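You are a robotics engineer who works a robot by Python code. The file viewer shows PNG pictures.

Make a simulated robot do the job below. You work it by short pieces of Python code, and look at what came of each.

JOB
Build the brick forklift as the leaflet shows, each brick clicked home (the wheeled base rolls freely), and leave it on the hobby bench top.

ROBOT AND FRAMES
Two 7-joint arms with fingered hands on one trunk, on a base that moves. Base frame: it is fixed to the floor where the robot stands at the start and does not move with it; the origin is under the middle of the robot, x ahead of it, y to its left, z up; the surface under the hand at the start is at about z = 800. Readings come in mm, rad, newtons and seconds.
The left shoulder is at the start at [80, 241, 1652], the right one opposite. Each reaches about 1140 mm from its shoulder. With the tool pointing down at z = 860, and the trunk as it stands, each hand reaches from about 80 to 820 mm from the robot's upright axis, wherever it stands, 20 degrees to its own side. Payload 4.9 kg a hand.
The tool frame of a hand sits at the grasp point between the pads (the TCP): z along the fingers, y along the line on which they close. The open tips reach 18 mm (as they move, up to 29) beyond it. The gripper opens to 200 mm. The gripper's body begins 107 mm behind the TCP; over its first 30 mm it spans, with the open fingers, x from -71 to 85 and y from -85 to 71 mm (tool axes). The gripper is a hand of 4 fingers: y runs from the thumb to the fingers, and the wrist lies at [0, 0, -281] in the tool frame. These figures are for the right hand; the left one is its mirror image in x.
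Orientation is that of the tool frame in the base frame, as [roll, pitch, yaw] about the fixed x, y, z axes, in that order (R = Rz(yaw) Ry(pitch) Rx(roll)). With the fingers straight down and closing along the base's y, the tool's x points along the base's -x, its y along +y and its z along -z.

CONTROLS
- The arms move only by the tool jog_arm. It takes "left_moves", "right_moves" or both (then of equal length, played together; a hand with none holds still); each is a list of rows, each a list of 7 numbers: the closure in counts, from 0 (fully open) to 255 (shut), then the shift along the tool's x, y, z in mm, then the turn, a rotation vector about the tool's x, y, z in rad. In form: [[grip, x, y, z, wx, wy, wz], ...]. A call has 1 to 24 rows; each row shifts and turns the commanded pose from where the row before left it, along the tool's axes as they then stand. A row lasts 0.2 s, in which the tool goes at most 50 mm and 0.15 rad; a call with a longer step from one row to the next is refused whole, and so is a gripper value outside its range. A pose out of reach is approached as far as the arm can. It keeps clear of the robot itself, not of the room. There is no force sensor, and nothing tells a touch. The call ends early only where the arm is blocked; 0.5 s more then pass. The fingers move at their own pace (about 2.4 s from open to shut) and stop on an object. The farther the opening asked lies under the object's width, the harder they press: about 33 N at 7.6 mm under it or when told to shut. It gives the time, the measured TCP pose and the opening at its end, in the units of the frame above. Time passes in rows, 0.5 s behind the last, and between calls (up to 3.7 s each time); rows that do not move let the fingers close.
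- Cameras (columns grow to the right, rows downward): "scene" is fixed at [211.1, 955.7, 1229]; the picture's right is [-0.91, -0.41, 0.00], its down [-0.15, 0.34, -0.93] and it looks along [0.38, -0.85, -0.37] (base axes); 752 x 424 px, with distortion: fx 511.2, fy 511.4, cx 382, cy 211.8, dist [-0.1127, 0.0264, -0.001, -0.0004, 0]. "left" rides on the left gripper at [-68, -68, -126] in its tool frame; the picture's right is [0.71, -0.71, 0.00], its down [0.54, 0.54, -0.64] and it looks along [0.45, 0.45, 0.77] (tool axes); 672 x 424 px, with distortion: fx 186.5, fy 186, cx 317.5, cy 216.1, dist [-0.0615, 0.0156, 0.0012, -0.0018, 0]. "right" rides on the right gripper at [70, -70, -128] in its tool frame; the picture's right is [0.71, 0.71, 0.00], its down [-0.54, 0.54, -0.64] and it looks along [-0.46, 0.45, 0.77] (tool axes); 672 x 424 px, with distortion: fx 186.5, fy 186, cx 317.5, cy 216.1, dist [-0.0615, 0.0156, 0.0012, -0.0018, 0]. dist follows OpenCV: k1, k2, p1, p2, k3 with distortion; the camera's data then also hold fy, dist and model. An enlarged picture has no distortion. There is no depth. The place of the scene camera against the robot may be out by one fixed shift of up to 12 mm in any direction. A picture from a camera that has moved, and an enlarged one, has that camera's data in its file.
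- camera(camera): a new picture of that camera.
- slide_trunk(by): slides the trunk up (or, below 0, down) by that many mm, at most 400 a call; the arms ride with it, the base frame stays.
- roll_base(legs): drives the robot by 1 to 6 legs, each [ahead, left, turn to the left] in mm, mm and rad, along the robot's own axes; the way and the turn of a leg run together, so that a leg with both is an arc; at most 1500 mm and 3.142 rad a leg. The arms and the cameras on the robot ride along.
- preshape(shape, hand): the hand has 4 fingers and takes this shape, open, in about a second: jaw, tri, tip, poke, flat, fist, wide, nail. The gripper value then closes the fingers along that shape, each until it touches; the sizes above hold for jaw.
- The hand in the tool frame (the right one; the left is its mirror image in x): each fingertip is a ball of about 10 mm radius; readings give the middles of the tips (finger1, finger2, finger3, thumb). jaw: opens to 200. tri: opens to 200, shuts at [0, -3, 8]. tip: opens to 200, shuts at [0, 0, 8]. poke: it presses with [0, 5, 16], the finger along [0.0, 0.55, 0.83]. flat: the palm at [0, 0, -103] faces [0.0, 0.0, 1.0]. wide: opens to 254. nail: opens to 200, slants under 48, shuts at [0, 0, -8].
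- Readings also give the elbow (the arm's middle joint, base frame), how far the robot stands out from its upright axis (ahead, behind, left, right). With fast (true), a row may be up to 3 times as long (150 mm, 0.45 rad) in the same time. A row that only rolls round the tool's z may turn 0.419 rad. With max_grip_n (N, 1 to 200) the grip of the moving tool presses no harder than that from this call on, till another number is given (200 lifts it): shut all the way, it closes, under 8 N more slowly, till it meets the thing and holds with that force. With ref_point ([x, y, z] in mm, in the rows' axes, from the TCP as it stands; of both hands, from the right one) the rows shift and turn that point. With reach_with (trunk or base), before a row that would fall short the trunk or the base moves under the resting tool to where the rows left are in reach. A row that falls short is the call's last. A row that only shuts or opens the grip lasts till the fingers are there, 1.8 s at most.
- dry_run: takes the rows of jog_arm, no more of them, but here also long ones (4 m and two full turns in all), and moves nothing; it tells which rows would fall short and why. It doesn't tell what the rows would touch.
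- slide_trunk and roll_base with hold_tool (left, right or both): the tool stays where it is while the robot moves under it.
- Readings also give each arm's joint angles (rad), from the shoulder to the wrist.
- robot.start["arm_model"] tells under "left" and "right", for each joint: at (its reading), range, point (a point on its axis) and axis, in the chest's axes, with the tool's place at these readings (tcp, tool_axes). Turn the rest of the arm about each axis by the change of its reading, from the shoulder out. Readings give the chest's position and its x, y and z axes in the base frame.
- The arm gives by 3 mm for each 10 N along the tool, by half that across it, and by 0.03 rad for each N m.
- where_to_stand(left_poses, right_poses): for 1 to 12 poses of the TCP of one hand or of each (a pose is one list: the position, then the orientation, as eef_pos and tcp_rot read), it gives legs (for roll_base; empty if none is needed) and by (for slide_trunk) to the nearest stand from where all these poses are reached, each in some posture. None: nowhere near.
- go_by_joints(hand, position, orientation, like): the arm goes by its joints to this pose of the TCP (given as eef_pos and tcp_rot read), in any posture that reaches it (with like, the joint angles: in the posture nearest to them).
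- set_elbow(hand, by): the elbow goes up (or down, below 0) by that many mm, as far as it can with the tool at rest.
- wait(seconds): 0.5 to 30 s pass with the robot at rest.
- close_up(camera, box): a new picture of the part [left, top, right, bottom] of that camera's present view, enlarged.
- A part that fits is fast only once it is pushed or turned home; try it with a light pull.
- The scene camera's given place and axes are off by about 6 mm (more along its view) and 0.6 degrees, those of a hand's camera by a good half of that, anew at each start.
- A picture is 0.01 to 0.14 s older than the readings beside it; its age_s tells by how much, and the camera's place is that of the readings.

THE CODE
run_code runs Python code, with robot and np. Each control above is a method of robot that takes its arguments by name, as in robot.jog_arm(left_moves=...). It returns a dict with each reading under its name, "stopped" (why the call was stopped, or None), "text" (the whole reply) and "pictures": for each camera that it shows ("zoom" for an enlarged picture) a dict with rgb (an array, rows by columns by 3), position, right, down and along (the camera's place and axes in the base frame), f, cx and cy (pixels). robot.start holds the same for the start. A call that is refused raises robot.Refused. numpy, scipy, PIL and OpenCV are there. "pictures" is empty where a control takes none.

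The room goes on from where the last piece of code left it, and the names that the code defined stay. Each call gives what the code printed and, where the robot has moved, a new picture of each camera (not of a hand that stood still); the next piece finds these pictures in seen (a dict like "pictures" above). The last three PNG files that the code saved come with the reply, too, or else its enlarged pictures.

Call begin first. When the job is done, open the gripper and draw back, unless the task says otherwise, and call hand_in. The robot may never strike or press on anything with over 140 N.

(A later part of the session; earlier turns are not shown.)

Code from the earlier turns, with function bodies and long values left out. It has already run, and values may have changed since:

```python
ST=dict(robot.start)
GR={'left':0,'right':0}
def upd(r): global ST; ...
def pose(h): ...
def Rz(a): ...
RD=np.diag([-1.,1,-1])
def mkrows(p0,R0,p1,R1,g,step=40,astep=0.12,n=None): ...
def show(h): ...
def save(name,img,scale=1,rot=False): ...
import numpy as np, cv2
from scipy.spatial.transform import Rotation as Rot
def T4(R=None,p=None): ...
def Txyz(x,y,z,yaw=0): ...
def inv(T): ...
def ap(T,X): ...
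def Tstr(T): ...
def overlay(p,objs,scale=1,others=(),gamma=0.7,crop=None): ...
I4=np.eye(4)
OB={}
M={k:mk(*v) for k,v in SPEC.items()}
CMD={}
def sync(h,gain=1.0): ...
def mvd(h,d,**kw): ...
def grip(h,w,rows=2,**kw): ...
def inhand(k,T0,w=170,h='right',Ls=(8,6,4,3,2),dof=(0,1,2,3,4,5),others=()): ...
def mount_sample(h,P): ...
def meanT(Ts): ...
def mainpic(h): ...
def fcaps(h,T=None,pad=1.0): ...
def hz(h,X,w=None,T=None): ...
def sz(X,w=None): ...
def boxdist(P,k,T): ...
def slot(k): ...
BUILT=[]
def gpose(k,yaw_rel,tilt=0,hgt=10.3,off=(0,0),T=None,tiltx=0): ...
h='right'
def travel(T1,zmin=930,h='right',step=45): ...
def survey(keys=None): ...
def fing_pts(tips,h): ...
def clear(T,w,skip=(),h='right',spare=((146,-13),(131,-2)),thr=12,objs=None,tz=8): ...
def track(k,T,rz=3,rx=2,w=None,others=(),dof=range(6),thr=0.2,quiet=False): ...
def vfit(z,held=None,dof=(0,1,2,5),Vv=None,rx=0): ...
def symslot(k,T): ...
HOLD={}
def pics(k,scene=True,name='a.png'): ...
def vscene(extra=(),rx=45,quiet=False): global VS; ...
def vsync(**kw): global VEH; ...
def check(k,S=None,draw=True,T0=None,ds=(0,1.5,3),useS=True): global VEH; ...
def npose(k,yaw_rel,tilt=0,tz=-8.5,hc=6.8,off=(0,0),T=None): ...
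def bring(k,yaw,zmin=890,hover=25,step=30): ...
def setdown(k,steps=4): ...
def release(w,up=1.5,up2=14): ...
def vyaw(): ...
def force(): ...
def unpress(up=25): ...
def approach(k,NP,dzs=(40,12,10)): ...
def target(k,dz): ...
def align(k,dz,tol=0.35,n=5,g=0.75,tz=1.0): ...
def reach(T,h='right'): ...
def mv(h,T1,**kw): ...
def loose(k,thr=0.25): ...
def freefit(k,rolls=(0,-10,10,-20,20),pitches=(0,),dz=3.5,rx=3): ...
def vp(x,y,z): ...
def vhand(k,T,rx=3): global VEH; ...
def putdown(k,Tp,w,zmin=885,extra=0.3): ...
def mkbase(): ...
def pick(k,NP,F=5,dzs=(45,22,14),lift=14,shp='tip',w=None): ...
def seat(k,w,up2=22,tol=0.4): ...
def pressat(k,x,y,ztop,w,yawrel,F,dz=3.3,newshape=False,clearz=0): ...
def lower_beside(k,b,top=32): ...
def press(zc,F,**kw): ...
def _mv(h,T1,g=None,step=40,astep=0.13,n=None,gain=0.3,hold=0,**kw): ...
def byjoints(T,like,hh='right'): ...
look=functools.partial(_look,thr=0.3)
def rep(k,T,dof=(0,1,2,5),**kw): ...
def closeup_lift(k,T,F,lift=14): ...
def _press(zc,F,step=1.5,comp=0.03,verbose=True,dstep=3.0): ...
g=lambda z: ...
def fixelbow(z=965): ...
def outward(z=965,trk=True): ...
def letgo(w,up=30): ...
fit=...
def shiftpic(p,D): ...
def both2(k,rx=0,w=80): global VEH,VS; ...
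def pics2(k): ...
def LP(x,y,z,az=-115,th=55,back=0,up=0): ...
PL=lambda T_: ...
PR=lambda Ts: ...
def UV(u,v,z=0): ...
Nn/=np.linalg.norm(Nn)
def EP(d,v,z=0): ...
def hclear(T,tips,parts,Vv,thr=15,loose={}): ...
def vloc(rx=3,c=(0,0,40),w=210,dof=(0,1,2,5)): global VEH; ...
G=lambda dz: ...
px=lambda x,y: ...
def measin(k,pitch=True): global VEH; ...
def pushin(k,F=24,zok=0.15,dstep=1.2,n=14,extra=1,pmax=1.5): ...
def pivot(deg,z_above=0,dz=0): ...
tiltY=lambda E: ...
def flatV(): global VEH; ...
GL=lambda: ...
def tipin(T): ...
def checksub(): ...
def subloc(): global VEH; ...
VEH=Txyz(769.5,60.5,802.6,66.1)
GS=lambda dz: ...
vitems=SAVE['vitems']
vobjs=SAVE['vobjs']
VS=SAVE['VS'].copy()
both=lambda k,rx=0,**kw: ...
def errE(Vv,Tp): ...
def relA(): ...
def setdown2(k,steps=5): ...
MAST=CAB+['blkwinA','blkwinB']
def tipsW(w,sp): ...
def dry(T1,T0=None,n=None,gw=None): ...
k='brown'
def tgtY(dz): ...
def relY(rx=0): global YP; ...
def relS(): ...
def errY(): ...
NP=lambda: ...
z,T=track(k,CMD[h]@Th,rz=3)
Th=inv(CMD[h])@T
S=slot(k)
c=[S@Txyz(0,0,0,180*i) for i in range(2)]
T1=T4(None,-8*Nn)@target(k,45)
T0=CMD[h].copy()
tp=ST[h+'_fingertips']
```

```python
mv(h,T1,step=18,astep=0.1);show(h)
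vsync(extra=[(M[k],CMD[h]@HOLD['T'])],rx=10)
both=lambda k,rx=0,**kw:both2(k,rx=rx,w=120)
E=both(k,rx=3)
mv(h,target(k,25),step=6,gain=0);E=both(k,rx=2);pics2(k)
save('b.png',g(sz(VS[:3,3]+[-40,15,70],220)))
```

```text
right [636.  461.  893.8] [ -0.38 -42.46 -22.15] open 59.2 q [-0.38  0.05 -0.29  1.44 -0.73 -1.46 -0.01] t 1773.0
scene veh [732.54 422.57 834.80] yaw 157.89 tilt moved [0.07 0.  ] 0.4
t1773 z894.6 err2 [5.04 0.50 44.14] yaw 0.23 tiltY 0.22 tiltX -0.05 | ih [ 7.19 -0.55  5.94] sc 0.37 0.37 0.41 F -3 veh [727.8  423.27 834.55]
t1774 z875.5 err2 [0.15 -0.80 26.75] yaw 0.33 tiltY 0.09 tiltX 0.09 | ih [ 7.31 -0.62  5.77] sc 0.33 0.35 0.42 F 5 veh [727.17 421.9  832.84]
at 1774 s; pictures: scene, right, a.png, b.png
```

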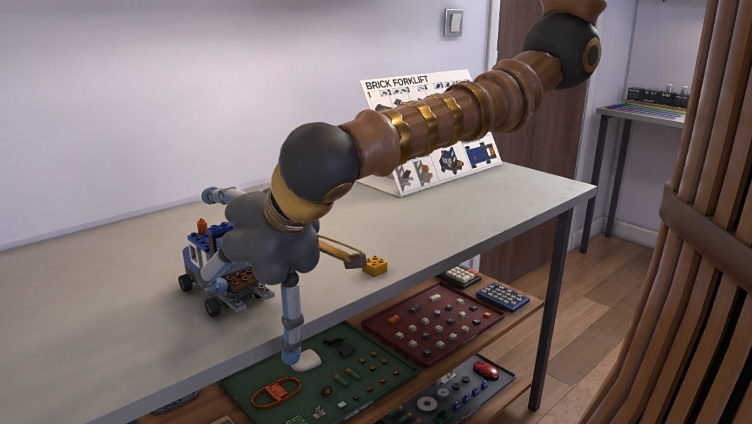

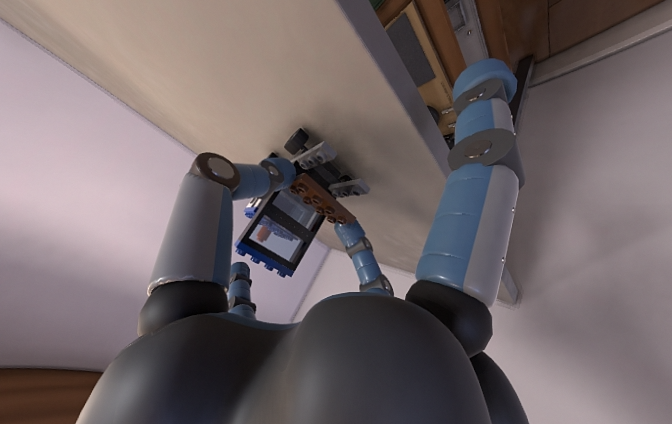

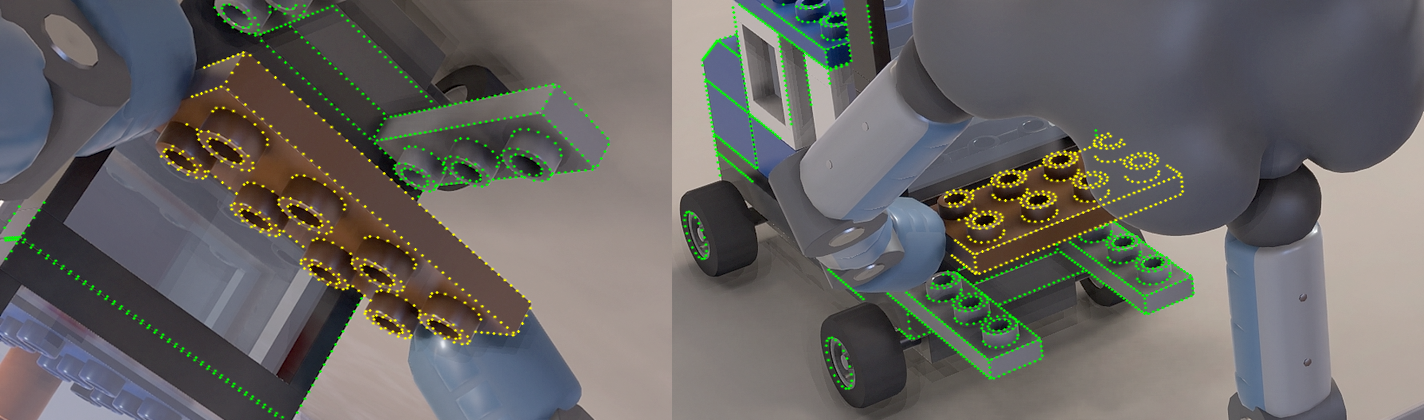

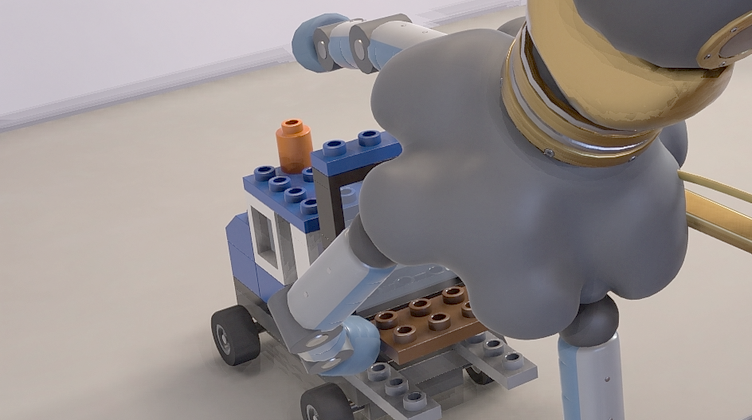

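```python
mv(h,target(k,14),step=4,gain=0);E=both(k)
def nudge(dz,gn=0.6,yaw=True):
    E=HOLD['E'];e=E[:3,3]-[0,0,dz];d=-(VEH[:3,:3]@(e*[gn,gn,0.8]))
    a=-np.arctan2(E[1,0],E[0,0])*0.7 if yaw and abs(np.degrees(np.arctan2(E[1,0],E[0,0])))>0.25 else 0
    c=(CMD[h]@HOLD['T'])[:3,3];mv(h,T4(None,c+d)@T4(Rz(a))@T4(None,-c)@CMD[h],step=2.5,gain=0);return both(k)
E=nudge(9);E=nudge(6.5);E=nudge(6)
pics2(k);save('b.png',g(sz(VS[:3,3]+[-20,8,95],130)))
```

```text
t1775 z862.7 err2 [-0.93 0.14 13.88] yaw -0.59 tiltY 0.01 tiltX -0.07 | ih [ 7.25 -0.63  5.79] sc 0.35 0.41 0.41 F 2 veh [726.77 423.23 832.99]
t1776 z858.8 err2 [-0.16 0.54 8.70] yaw -0.57 tiltY -0.02 tiltX -0.09 | ih [ 7.26 -0.62  5.79] sc 0.35 0.42 0.40 F -2 veh [727.42 424.3  834.26]
t1777 z857.1 err2 [0.56 0.17 6.67] yaw -0.04 tiltY -0.00 tiltX -0.07 | ih [ 7.29 -0.64  5.75] sc 0.35 0.45 0.40 F -2 veh [727.83 423.76 834.54]
t1777 z856.5 err2 [0.48 0.24 6.71] yaw -0.06 tiltY -0.03 tiltX -0.08 | ih [ 7.29 -0.66  5.73] sc 0.35 0.45 0.40 F 1 veh [728.11 423.84 833.98]
at 1777 s; pictures: scene, right, a.png, b.png
```

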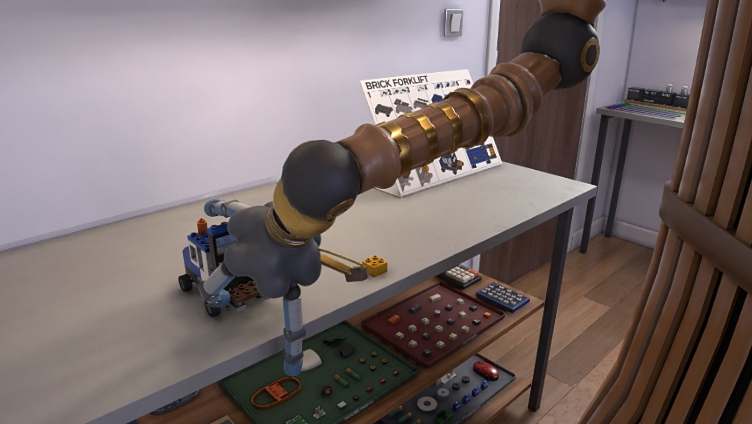

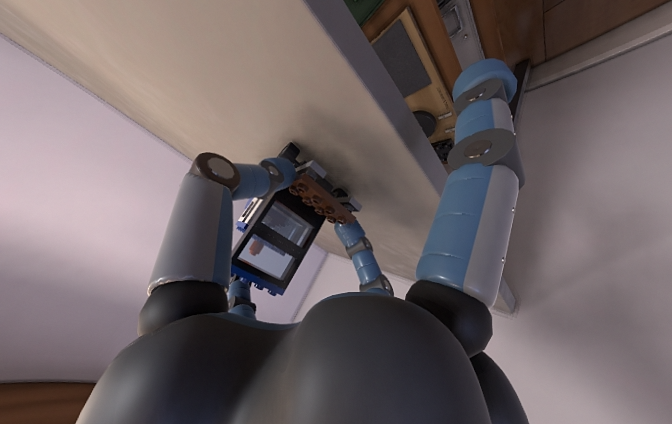

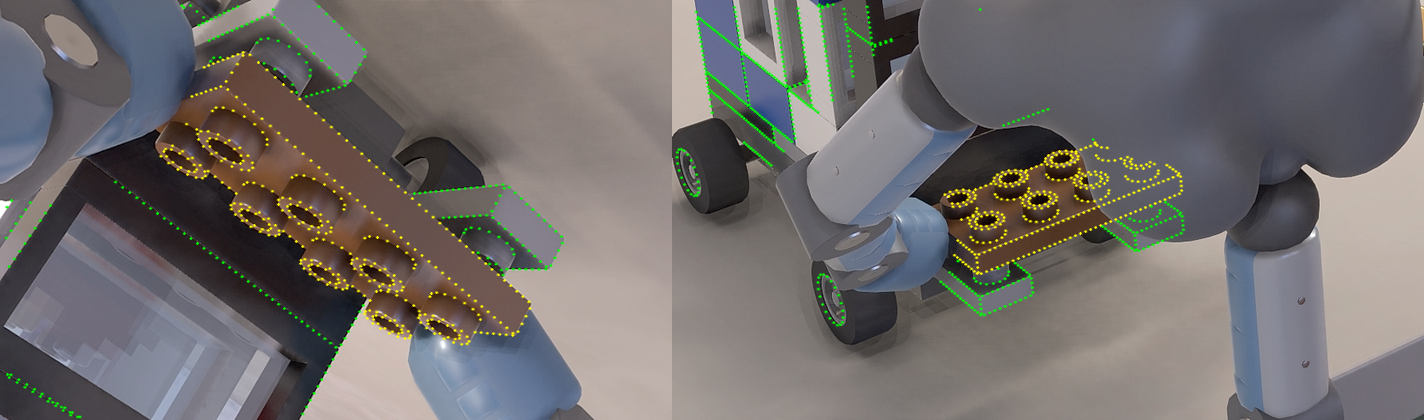

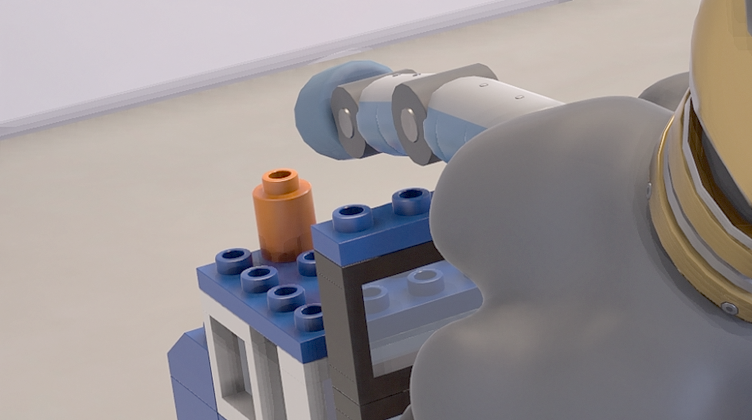

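```python
for i in range(4):
    E=nudge(5.2,gn=0.6)
    if np.hypot(*E[:2,3])<0.3 and E[2,3]<5.7: break
last=E[2,3]
for i in range(4):
    e=E[:3,3];d=-(VEH[:3,:3]@e)*0.5 if np.hypot(*e[:2])>0.3 and e[2]>4.5 else np.zeros(3);d[2]=-0.8
    mvd(h,d,gain=0);E=both(k)
    if E[2,3]<3.6 or (last-E[2,3]<0.2 and E[2,3]<4.5): break
    last=E[2,3]
pics2(k)
```

```text
t1778 z855.3 err2 [0.06 0.10 6.13] yaw -0.07 tiltY -0.02 tiltX -0.08 | ih [ 7.3  -0.67  5.72] sc 0.35 0.45 0.39 F 3 veh [727.98 423.91 833.36]
t1778 z854.6 err2 [-0.49 -0.14 4.69] yaw -0.10 tiltY -0.03 tiltX -0.09 | ih [ 7.3  -0.68  5.72] sc 0.36 0.45 0.39 F -1 veh [727.45 423.96 834.05]
t1778 z855.0 err2 [0.61 -0.39 5.54] yaw -0.05 tiltY -0.03 tiltX -0.08 | ih [ 7.29 -0.65  5.76] sc 0.36 0.46 0.39 F -1 veh [728.1  423.31 833.6 ]
t1779 z854.7 err2 [0.64 -0.31 5.44] yaw -0.06 tiltY -0.03 tiltX -0.09 | ih [ 7.26 -0.63  5.8 ] sc 0.35 0.45 0.39 F 0 veh [728.47 423.03 833.42]
t1779 z853.9 err2 [0.56 -0.32 5.32] yaw -0.05 tiltY -0.02 tiltX -0.08 | ih [ 7.28 -0.64  5.76] sc 0.36 0.46 0.39 F 1 veh [728.58 422.78 832.74]
t1780 z853.1 err2 [0.23 -0.01 3.80] yaw -0.20 tiltY -0.95 tiltX -0.11 | ih [ 7.38 -0.64  5.67] sc 0.36 0.45 0.39 F 1 veh [728.51 423.1  833.47]
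t1780 z852.3 err2 [0.22 0.03 3.77] yaw -0.14 tiltY -0.67 tiltX -0.12 | ih [ 7.28 -0.45  5.65] sc 0.35 0.46 0.39 F 3 veh [728.64 423.3  832.78]
at 1780 s; pictures: scene, right, a.png
```

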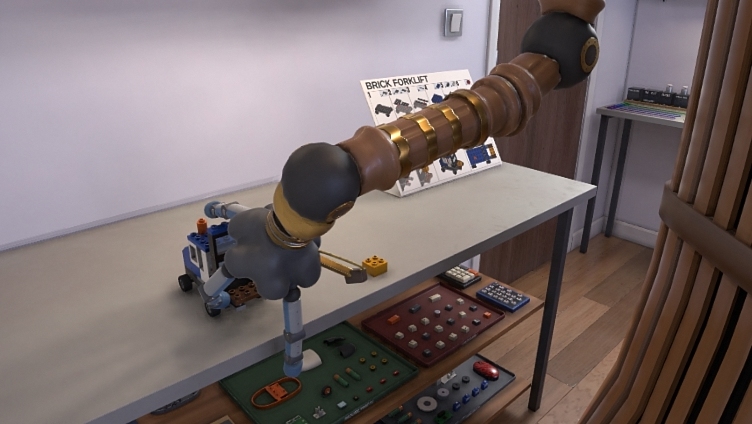

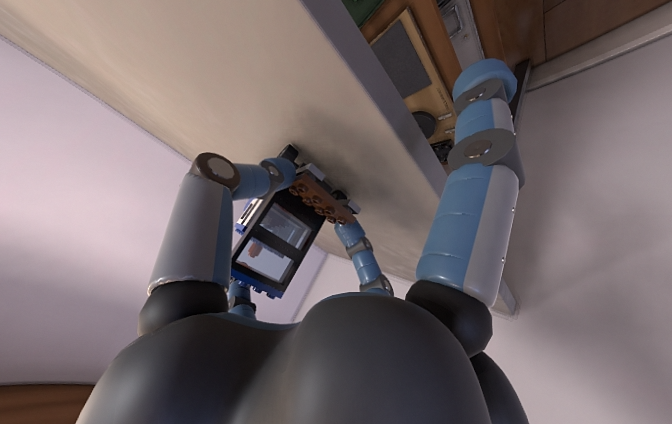

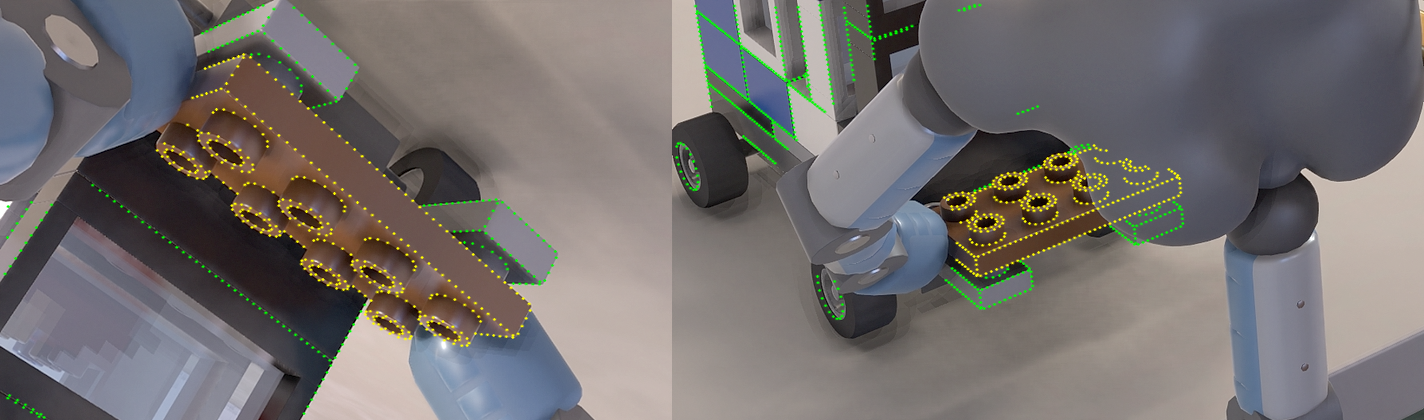

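```python
mvd(h,[0,0,0.5],gain=0);grip(h,76,rows=3,max_grip_n=200);mvd(h,[0,0,22],step=5,gain=0)
Ts=lambda Vv:Vv@HOLD['S']@Txyz(0,0,3)
vsync(extra=[(M[k],Ts(VS))]);vhand(k,Ts(VEH));z,T,E,sc=freefit(k,rolls=(0,-3,3),rx=1.8)
save('a.png',np.hstack([overlay(z,[(M[k],T,(255,255,0))]+vobjs())[:420],g(sz(ap(VS,np.array([96,0,12.])),100))]))
```

```text
grip 76 -> 75.0 [0.7, 48.3, 9.6] [0.7, -47.5, 8.4]
scene veh [733.34 422.10 834.80] yaw 157.92 tilt moved [-0.43  0.11] 0.42
veh [728.27 423.58 832.96] yaw 158.32  0.45 tcp in veh [94.16 -0.28 41.87]
free brown [-0.13 -0.12 3.58] yaw -0.03 tiltY -0.51 tiltX -0.13 0.41
at 1784 s; pictures: scene, right, a.png
```

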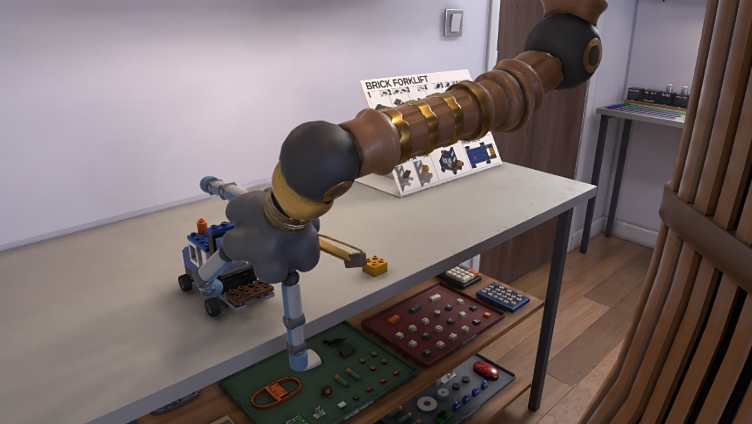

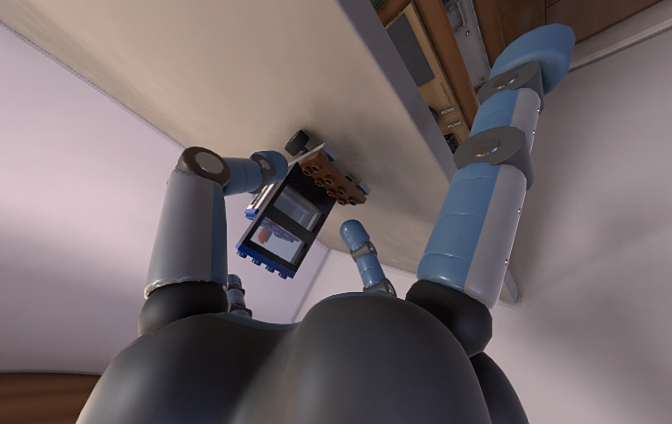

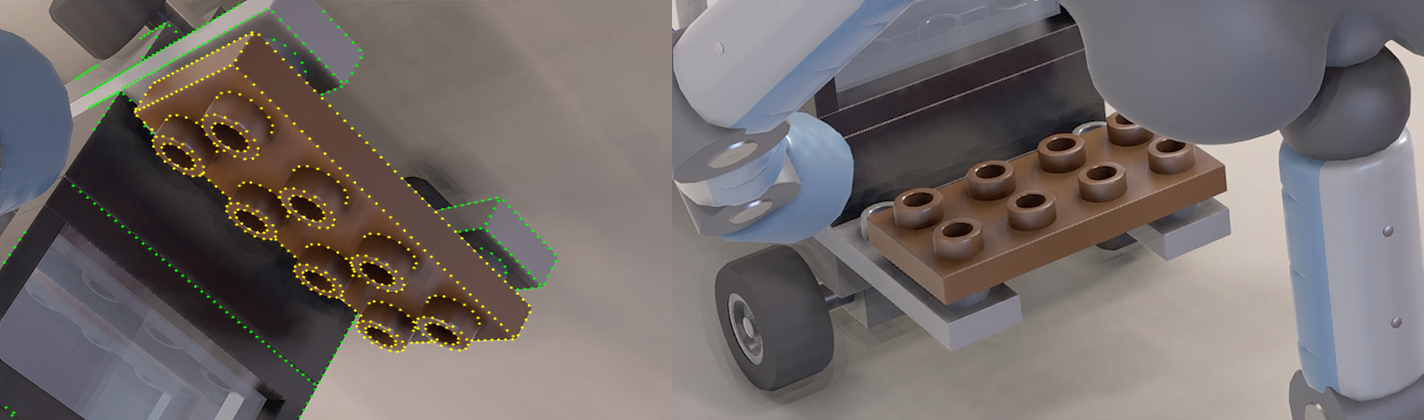

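```python
mvd(h,[0,0,60],step=15)
def seepose(zf,xf=96,xr=0,dz=0,ev=0.5,yf=0):
    """rear finger on the roof, thumb on the part whose top is at zf when home"""
    a=np.array([xr,0,70.4+9.5]);b=np.array([xf,yf,zf+9.5+ev]);d=a-b;w=np.linalg.norm(d)-20;y=d/np.linalg.norm(d)
    zt=np.array([0,0,-1.]);zt-=y*(zt@y);zt/=np.linalg.norm(zt);R=np.c_[np.cross(y,zt),y,zt]
    return VEH@T4(R,(a+b)/2-8*zt+[0,0,dz]),w
Tp,w=seepose(12.75);print(Tstr(Tp@T4(RD)),w,np.degrees(Rot.from_matrix(Tp[:3,:3]@RD.T).as_euler('ZYX')))
for dz in (0,5,20,50,90): print(dz,hclear(seepose(12.75,dz=dz)[0],tipsW(w,(146,-13)),MAST+['brown'],VEH,thr=22))
Tup=T4(None,[0,0,50])@CMD[h];Th_,_=seepose(12.75,dz=125);print(CMD[h][:3,3],Th_[:3,3])
rows=mkrows(CMD[h][:3,3],CMD[h][:3,:3],Tup[:3,3],Tup[:3,:3],GR[h],n=1)+mkrows(Tup[:3,3],Tup[:3,:3],Th_[:3,3],Th_[:3,:3],GR[h],n=12)+mkrows(Th_[:3,3],Th_[:3,:3],Tp[:3,3]-[0,0,15],Tp[:3,:3],GR[h],n=4)
print(robot.dry_run(right_moves=rows)['text'])
from scipy.spatial.transform import Slerp
sl=Slerp([0,1],Rot.from_matrix([Tup[:3,:3],Th_[:3,:3]]))
for s in np.linspace(0,1,7): print(round(s,2),hclear(T4(sl(s).as_matrix(),Tup[:3,3]*(1-s)+Th_[:3,3]*s),tipsW(w,(146,-13)),MAST+['brown'],VEH,thr=30))
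```

```text
[679.86 442.83 891.16] yaw -111.68 tiltY 0.00 tiltX 30.77 91.72341965765281 [-111.68    0.     30.77]
0 {'f:wwinA': 9.4, 'f:wwinB': 9.4, 'f:wwin4': 9.4, 'f:blue44': -5.2, 'f:orange': 5.3, 't:blk24': 21.5, 't:blkwinA': 21.7, 't:brown': -4.8}
5 {'f:wwinA': 12.7, 'f:wwinB': 12.7, 'f:wwin4': 12.7, 'f:blue44': -0.2, 'f:orange': 5.4, 't:blk24': 21.5, 't:blkwinA': 21.5, 't:brown': 0.2}
20 {'f:blue44': 14.8, 'f:orange': 6.6, 't:blkwinA': 21.5, 't:brown': 15.2}
50 {'t:blkwinA': 21.8, 't:blkwinB': 21.5}
90 {'t:blkwinB': 21.5}
[641.24 458.26 935.39] [ 679.86  442.83 1016.16]
every row is in reach
right fingertips at the last pose, as now bent (base frame): [[729.0, 581.0, 888.0], [723.0, 426.0, 894.0], [621.0, 310.0, 888.0], [647.0, 456.0, 845.0]]
0.0 {}
0.17 {}
0.33 {}
0.5 {}
0.67 {}
0.83 {}
1.0 {}
at 1785 s; pictures: scene, right
```

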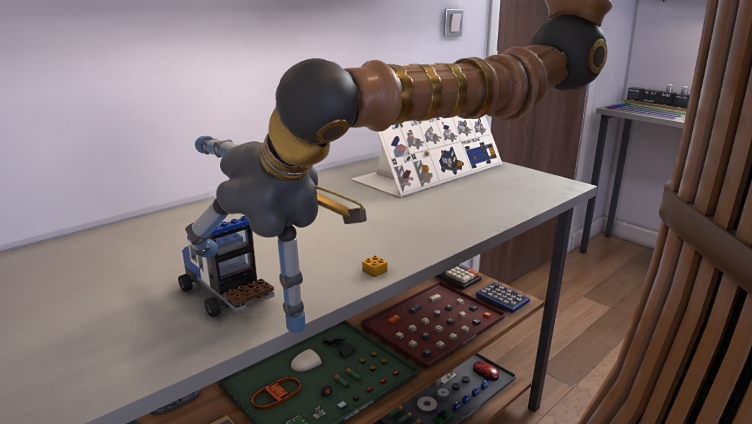

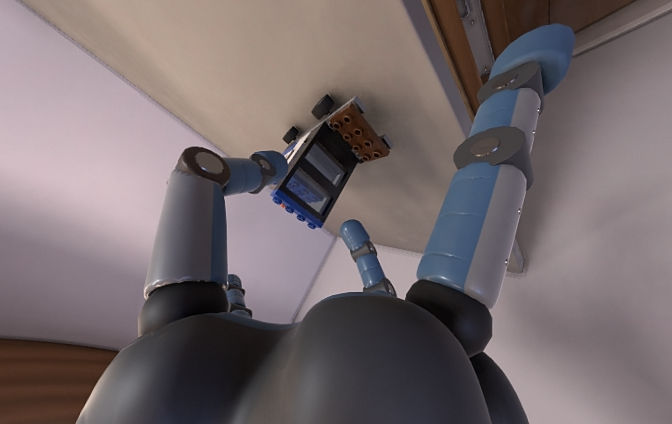

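```python
mv(h,Tup,step=20);mv(h,Th_,step=20,astep=0.12);show(h)
grip(h,w,rows=3,max_grip_n=200)
def seemeas(k,dzp=3.5,rx=3):
    global VEH
    z2=hz(h,vp(70,0,45),210);Vv,i=vfit([z2],(M[k],VEH@HOLD['S']@Txyz(0,0,dzp)) if k not in BUILT else None,rx=rx)
    if i['sc']<0.22: save('bad.png',overlay(z2,vobjs(Vv)));raise RuntimeError('poor vehicle fit')
    VEH=Vv;OB['base']=VEH;tp=np.array(ST[h+'_fingertips']);A=inv(VEH)@CMD[h]
    print('veh',Tstr(VEH)[:34],'sc %.2f'%i['sc'],'finger',ap(A,tp[1]),'thumb',ap(A,tp[3]));return z2
mv(h,seepose(12.75,dz=55)[0],step=15);z2=seemeas(k,rx=5)
mv(h,T4(None,2*VEH[:3,0])@seepose(12.75,dz=26)[0],step=8,gain=0);z2=seemeas(k)
mv(h,seepose(12.75,dz=14)[0],step=5,gain=0);z2=seemeas(k)
save('a.png',np.hstack([overlay(z2,vobjs())[:420],g(sz(ap(VS,np.array([45,0,50.])),200))]))
```

```text
right [ 681.4  441.9 1015.6] [  30.74   -0.   -111.88] open 75.1 q [-0.32  0.08 -0.15  1.77 -0.5  -1.67  1.18] t 1789.2
grip 91.72341965765281 -> 92.4 [-0.6, 55.6, 8.4] [0.4, -56.3, 7.8]
veh [728.53 423.53 833.06] yaw 157.96  sc 0.45 finger [ -0.46   0.26 134.48] thumb [95.94 -0.13 77.65]
veh [730.45 424.22 832.94] yaw 157.99  sc 0.45 finger [  3.55   1.96 105.54] thumb [100.     0.91  48.82]
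veh [729.74 423.69 832.73] yaw 158.12  sc 0.44 finger [-0.44 -0.16 93.63] thumb [96.02 -1.38 36.91]
at 1794 s; pictures: scene, right, a.png
```

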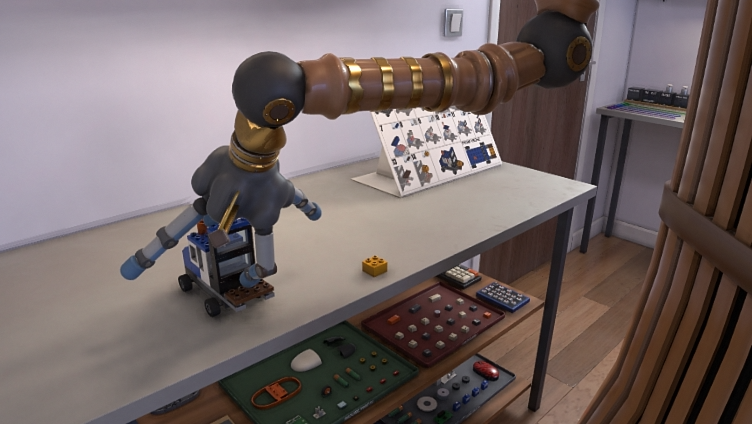

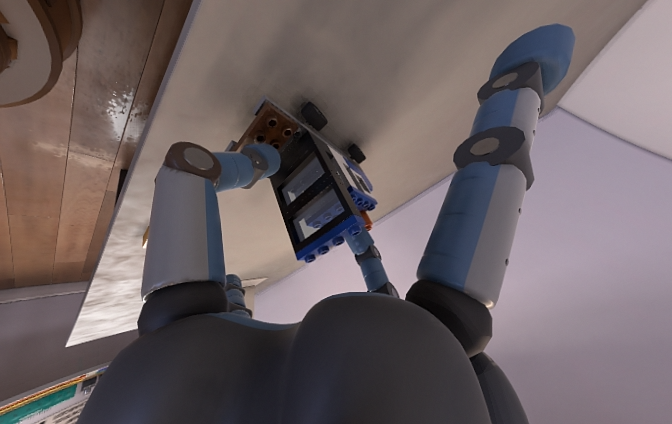

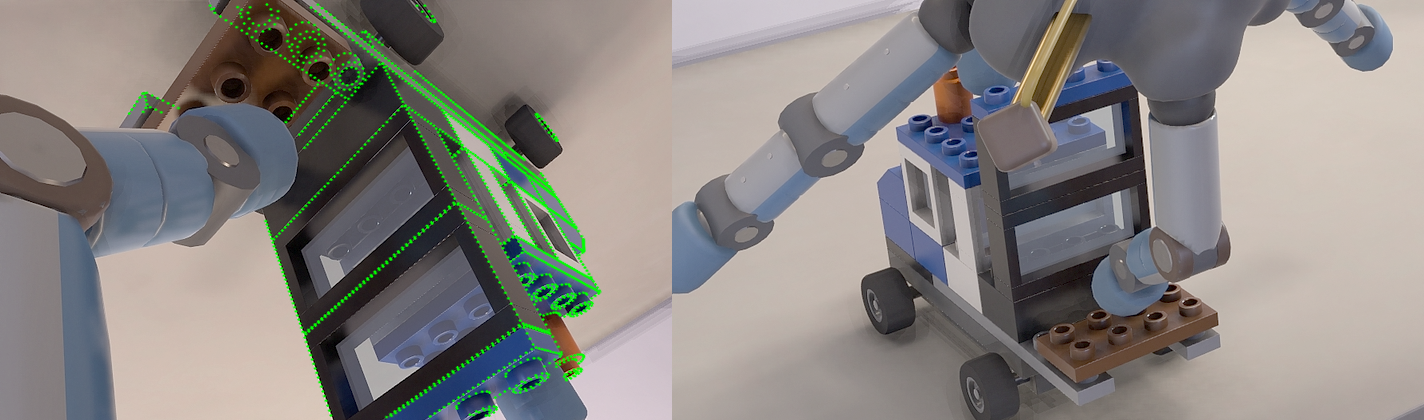

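```python
def fvec():
    p,R=pose(h);d=R.T@(p-CMD[h][:3,3]);f=R@(d/[0.15,0.15,0.3]);rv=np.degrees(Rot.from_matrix(R@CMD[h][:3,:3].T).as_rotvec());return VEH[:3,:3].T@f,VEH[:3,:3].T@rv
SEE={}
def seestate(k):
    V0=SEE.get('V',VS);S=HOLD['S'];dz0=SEE.get('dz',3.5)
    s2=sz(ap(VS,np.array([30,0,35.])),200);s1=sz(ap(V0,np.array([92,0,S[2,3]+4])),95)
    its=[it for it,n in zip(vitems(),['base']+BUILT) if n!=k];best=None
    for dp in (0,1.2,-1.2):
      for dx in (0,1.5,-1.5):
        Vi=V0@T4(None,[49+dx,0,-16])@T4(Rot.from_euler('y',dp,degrees=True).as_matrix())@T4(None,[-49,0,16])
        Vv,i=fit([s2],its,Vi,(0,1,2,4,5),Ls=(6,4,3,2),others=[(M[k],Vi@S@Txyz(0,0,dz0))],prior=(Vi,np.r_[3,.7,.5,.05,.05,.02]))
        if best is None or i['sc']>best[1]:best=(Vv,i['sc'])
        if best[1]>0.37:break
      if best[1]>0.37:break
    Vv,i=fit([s1,s2],its,best[0],(0,1,2,4,5),Ls=(4,3,2),others=[(M[k],best[0]@S@Txyz(0,0,dz0))],prior=(best[0],np.r_[1,.7,.5,.05,.05,.02]))
    oth=[(m,Vv@t@Txyz(0,0,-0.5)) for m,t in its];b=None
    for d in (dz0,0,1,2,3.3):
        Ti=Vv@S@Txyz(0,0,d);Tp,j=fit([s1],[(M[k],I4)],Ti,range(6),others=oth,Ls=(6,4,3,2),prior=(Ti,np.r_[[.15]*2,5,[.08]*3]))
        if b is None or j['sc']>b[1]:b=(Tp,j['sc'])
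    Tp=b[0];Sw=Vv@S;E=T4(Vv[:3,:3].T)@T4(None,Tp[:3,3]-Sw[:3,3])@T4(Tp[:3,:3]@Sw[:3,:3].T@Vv[:3,:3])
    f,rv=fvec();SEE.update(V=Vv,dz=max(0,E[2,3]),s=(s1,s2,Tp),E=E,F=f[2],pitch=np.degrees(np.arcsin(-Vv[2,0])));tp=ST[h+'_fingertips']
    print('t%.0f z%.1f'%(ST['time'],CMD[h][2,3]),'F',np.round(f),'rot',np.round(rv,1),'|',Tstr(E),'sc %.2f %.2f'%(b[1],i['sc']),'pitch %.2f'%SEE['pitch'],'roll',np.round((inv(VS)@Vv)[:2,3],1),tp[1],tp[3]);return E
def seepics(): s1,s2,Tp=SEE['s'];save('a.png',np.hstack([g(s1),g(s2)]))
mv(h,seepose(12.75,dz=7.5)[0],step=3,gain=0);z2=seemeas(k)
mv(h,seepose(12.75,dz=6.5)[0],step=3,gain=0);z2=seemeas(k)
vsync(extra=[(M[k],VS@HOLD['S']@Txyz(0,0,3.5))]);VEHs=VEH.copy();z2=seemeas(k);SEE.clear();seestate(k);seepics()
```

```text
veh [730.18 424.01 833.49] yaw 158.22  sc 0.45 finger [ 0.31  1.06 86.16] thumb [96.77 -0.12 29.44]
veh [730.35 422.72 833.57] yaw 157.93  sc 0.47 finger [ 0.66 -0.53 85.84] thumb [97.12 -1.04 29.11]
scene veh [733.24 422.22 834.80] yaw 157.93 tilt moved [ 0.13 -0.07] 0.42
veh [730.35 422.73 833.56] yaw 157.93  sc 0.47 finger [ 0.66 -0.52 85.85] thumb [97.12 -1.04 29.13]
t1796 z898.2 F [ 7. -2. -2.] rot [-0.   0.1 -0. ] | [0.02 0.03 3.59] yaw -0.05 tiltY -0.78 tiltX -0.33 sc 0.42 0.44 pitch -0.15 roll [ 0.3 -0. ] [-0.6, 55.6, 8.4] [0.4, -56.3, 7.8]
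at 1796 s; pictures: scene, right, a.png
```

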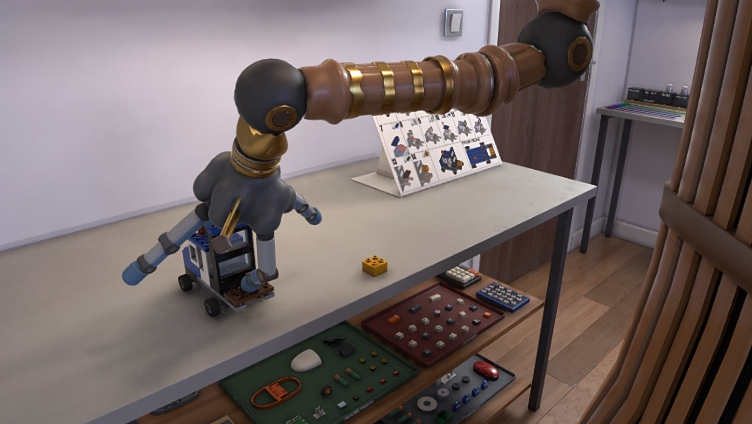

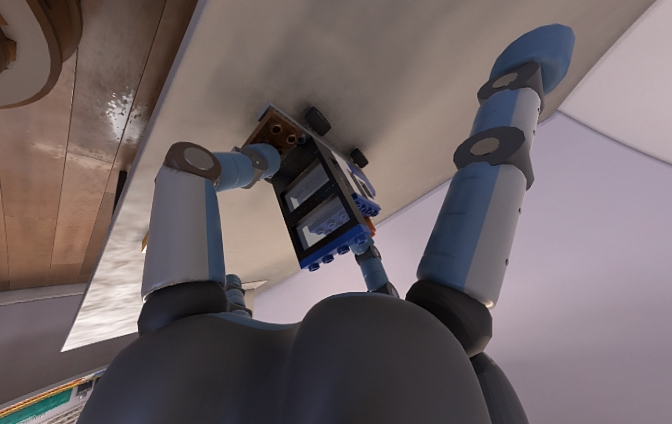

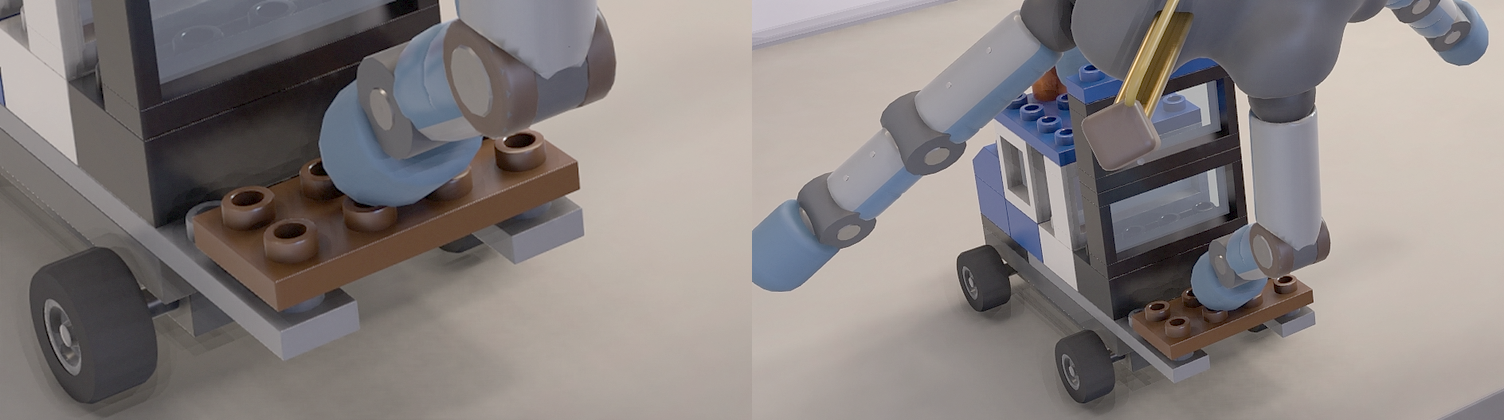

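```python
mvd(h,VEH[:3,:3]@[-1.3,0.7,-0.5],gain=0);z2=seemeas(k)
for i in range(8):
    mvd(h,[0,0,-2.0],step=1.2,gain=0);E=seestate(k)
    if SEE['F']>28 or SEE['pitch']>3.5 or np.hypot(*E[:2,3])>0.9: break
seepics()
```

```text
veh [730.43 423.86 832.70] yaw 157.92  sc 0.48 finger [-0.99  1.26 86.21] thumb [95.47  0.76 29.48]
t1797 z895.7 F [-6.  1.  5.] rot [-0.2 -0.   0.1] | [0.02 0.03 3.58] yaw -0.01 tiltY -0.74 tiltX -0.36 sc 0.44 0.44 pitch -0.15 roll [0.2 0. ] [-0.6, 55.6, 8.4] [0.4, -56.3, 7.8]
t1798 z893.7 F [-0.  4.  4.] rot [-0.1 -0.  -0. ] | [0.01 0.03 3.44] yaw -0.06 tiltY 0.16 tiltX -0.33 sc 0.43 0.44 pitch -0.13 roll [1.3 0.1] [-0.6, 55.6, 8.4] [-0.4, -54.9, 7.9]
t1798 z891.7 F [-1.  4. 10.] rot [-0.1  0.1  0.1] | [0.02 0.04 3.16] yaw -0.05 tiltY 1.14 tiltX -0.55 sc 0.42 0.42 pitch -0.08 roll [1. 0.] [0.3, 56.8, 8.3] [-0.1, -55.1, 8.4]
t1800 z889.7 F [-1.  2. 18.] rot [-0.2  0.3  0. ] | [0.01 0.02 3.13] yaw -0.04 tiltY 1.70 tiltX -0.31 sc 0.42 0.44 pitch -0.15 roll [2.2 0.1] [0.2, 55.7, 7.6] [-0.1, -56.3, 8.1]
t1801 z887.7 F [ 0.  1. 21.] rot [-0.2  0.4  0. ] | [0.01 0.02 2.81] yaw -0.11 tiltY 3.14 tiltX -0.31 sc 0.41 0.44 pitch -0.15 roll [0.4 0.1] [0.3, 57.0, 8.2] [-0.2, -54.2, 7.6]
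t1801 z885.7 F [-3. -0. 29.] rot [-0.2  0.6 -0.1] | [0.00 0.01 2.17] yaw -0.18 tiltY 4.24 tiltX -0.08 sc 0.40 0.44 pitch -0.16 roll [0.1 0.1] [0.4, 58.4, 7.8] [-0.4, -54.6, 8.3]
at 1802 s; pictures: scene, right, a.png
```

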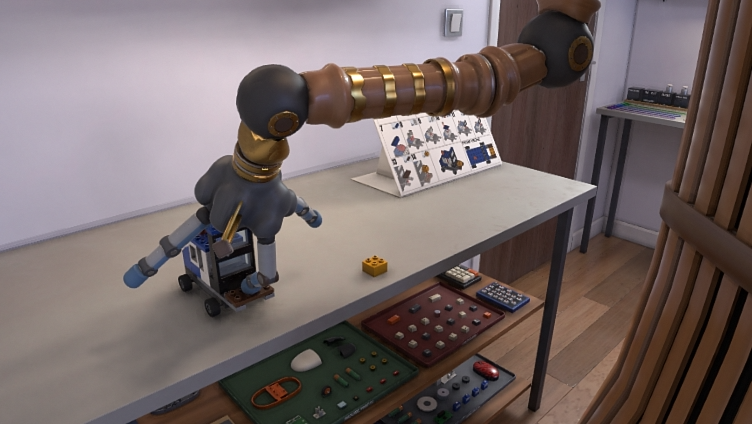

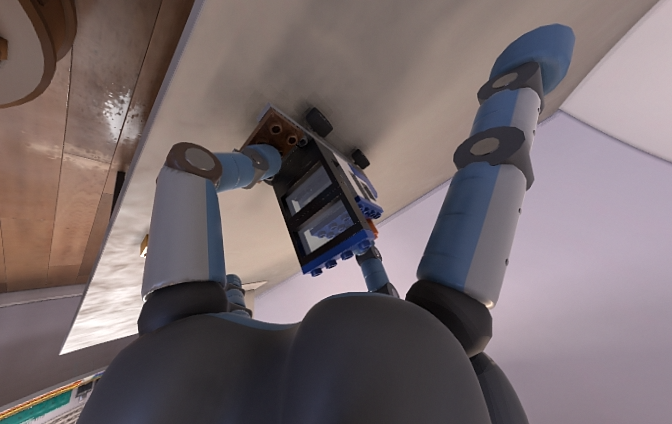

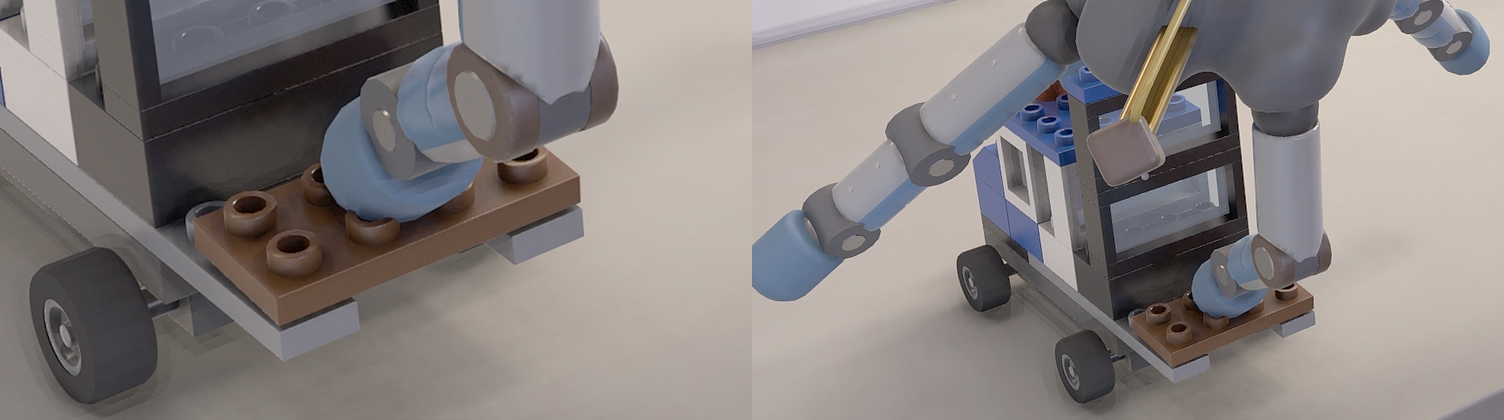

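```python
def seestep(dz,deg=0):
    c=ap(CMD[h],np.array([0,0,8.]));D=T4(None,c+[0,0,-dz])@T4(Rot.from_rotvec(VEH[:3,1]*np.radians(deg)).as_matrix())@T4(None,-c)
    mv(h,D@CMD[h],step=1.2,astep=0.01,gain=0)
for i in range(5):
    seestep(1.8,0.45 if SEE['pitch']<0.4 else 0);E=seestate(k)
    if SEE['F']>56 or SEE['pitch']>2.5 or np.hypot(*E[:2,3])>0.9 or E[2,3]<0.2: break
seepics()
```

```text
t1802 z883.9 F [-9.  1. 42.] rot [-0.2  0.7  0. ] | [0.01 0.01 1.27] yaw -0.20 tiltY 4.51 tiltX -0.02 sc 0.37 0.44 pitch -0.15 roll [0.1 0.1] [-0.3, 57.6, 8.8] [-0.4, -54.6, 8.3]
t1803 z882.0 F [-6.  0. 47.] rot [-0.4  0.4 -0.2] | [0.01 0.01 1.04] yaw -0.11 tiltY 3.62 tiltX 0.05 sc 0.39 0.44 pitch -0.15 roll [1.4 0.2] [-0.1, 57.3, 8.2] [0.0, -55.7, 8.0]
t1804 z880.2 F [-13.   0.  54.] rot [-0.2  0.5 -0.2] | [0.01 0.02 0.81] yaw -0.06 tiltY 2.87 tiltX 0.05 sc 0.36 0.43 pitch 0.53 roll [-1.3  0.4] [-0.1, 57.3, 8.2] [0.0, -54.9, 8.2]
t1805 z878.4 F [-18.   2.  57.] rot [-0.3  0.7 -0.3] | [0.01 0.02 0.66] yaw -0.03 tiltY 2.59 tiltX -0.02 sc 0.35 0.42 pitch 0.58 roll [-1.3  0.4] [-0.4, 58.3, 8.0] [-0.1, -53.8, 7.9]
at 1806 s; pictures: scene, a.png
```

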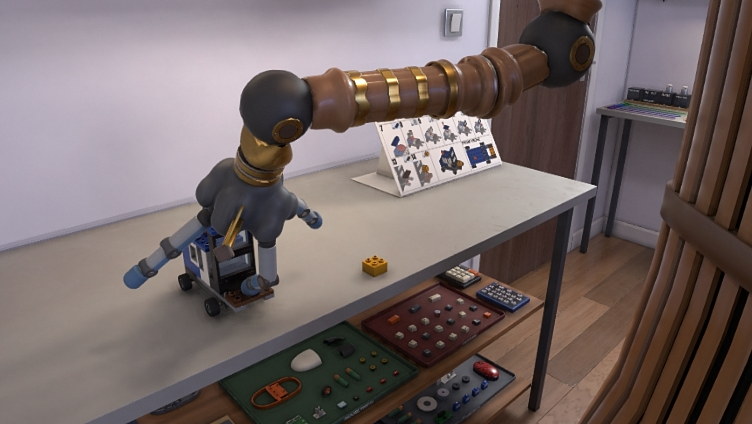

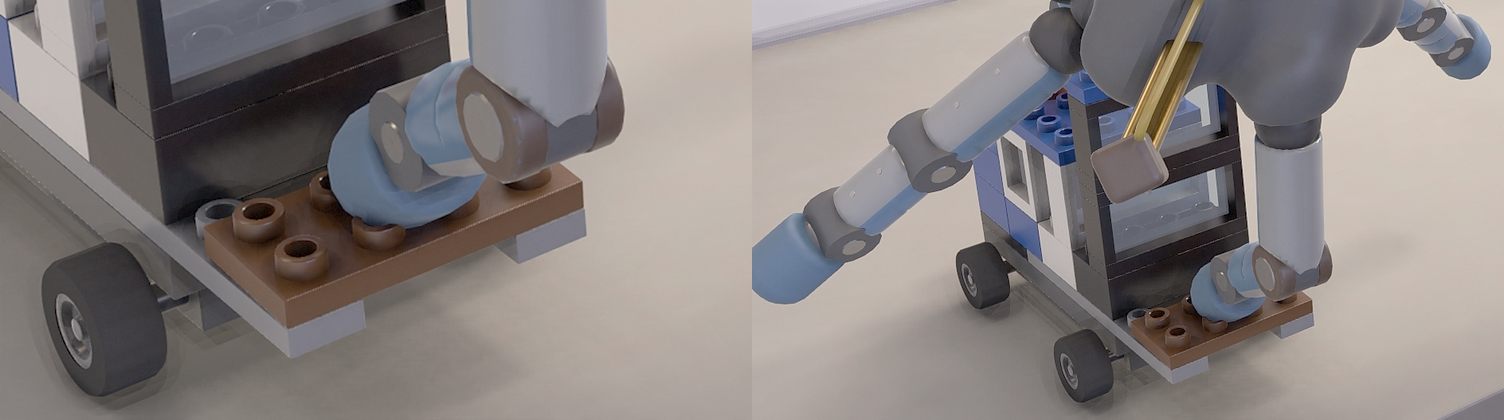

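```python
def seeup(up=12):
    p,R=pose(h);d=p-CMD[h][:3,3];n=np.linalg.norm(d)
    Dr=Rot.from_matrix(R@CMD[h][:3,:3].T).as_rotvec()
    if n>4: mvd(h,[0,0,d[2]*(n-3)/n],step=1.5,gain=0)
    mvd(h,[0,0,5],step=0.8,gain=0);mvd(h,[0,0,up],step=4,gain=0);sync(h,0.4)
seeup(6);SEE.pop('V');vsync(extra=[(M[k],VS@HOLD['S']@Txyz(0,0,0.7))]);seestate(k)
z2=seemeas(k,0.7)
KW=dict(zf=12.75+1.6,xf=90.0);Tp,w=seepose(**KW);print(w);grip(h,w,rows=3)
mv(h,seepose(dz=8,**KW)[0],step=3,gain=0);z2=seemeas(k,0.7)
mv(h,seepose(dz=5.5,**KW)[0],step=3,gain=0);z2=seemeas(k,0.7);seestate(k);seepics()
```

```text
scene veh [732.45 422.85 834.80] yaw 157.97 tilt moved [ 0.98 -0.28] 0.43
t1811 z899.7 F [ 1.  1. -0.] rot [-0.   0.  -0.1] | [0.01 0.02 -0.15] yaw -0.01 tiltY 0.15 tiltX -0.10 sc 0.38 0.44 pitch -0.17 roll [ 0.4 -0. ] [0.1, 55.7, 8.1] [-0.3, -55.9, 7.5]
veh [728.95 424.41 833.97] yaw 158.05  sc 0.47 finger [-1.74  0.63 88.51] thumb [93.07  1.19 29.64]
85.76295428929734
grip 85.76295428929734 -> 85.0 [-0.8, 53.1, 7.6] [0.2, -53.2, 7.8]
Traceback (most recent call last):
  File "code241", line 10, in <module>
    mv(h,seepose(dz=8,**KW)[0],step=3,gain=0);z2=seemeas(k,0.7)
                                                 ~~~~~~~^^^^^^^
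  File "code237", line 6, in seemeas
    z2=hz(h,vp(70,0,45),210);Vv,i=vfit([z2],(M[k],VEH@HOLD['S']@Txyz(0,0,dzp)) if k not in BUILT else None,rx=rx)
                                  ~~~~^^^^^^^^^^^^^^^^^^^^^^^^^^^^^^^^^^^^^^^^^^^^^^^^^^^^^^^^^^^^^^^^^^^^^^^^^^^
  File "code50", line 5, in vfit
    if rx: Vv,s=search(zs,vitems(),Vv,rx,ry=2.5,dx=0.8,ra=0,sub=7,others=oth,sig=1.5,rz=0.8)
                ~~~~~~^^^^^^^^^^^^^^^^^^^^^^^^^^^^^^^^^^^^^^^^^^^^^^^^^^^^^^^^^^^^^^^^^^^^^^
TypeError: unhashable type: 'numpy.ndarray'
at 1812 s; pictures: scene, right, 4469_zoom.png, 4471_zoom.png, 4475_zoom.png
```

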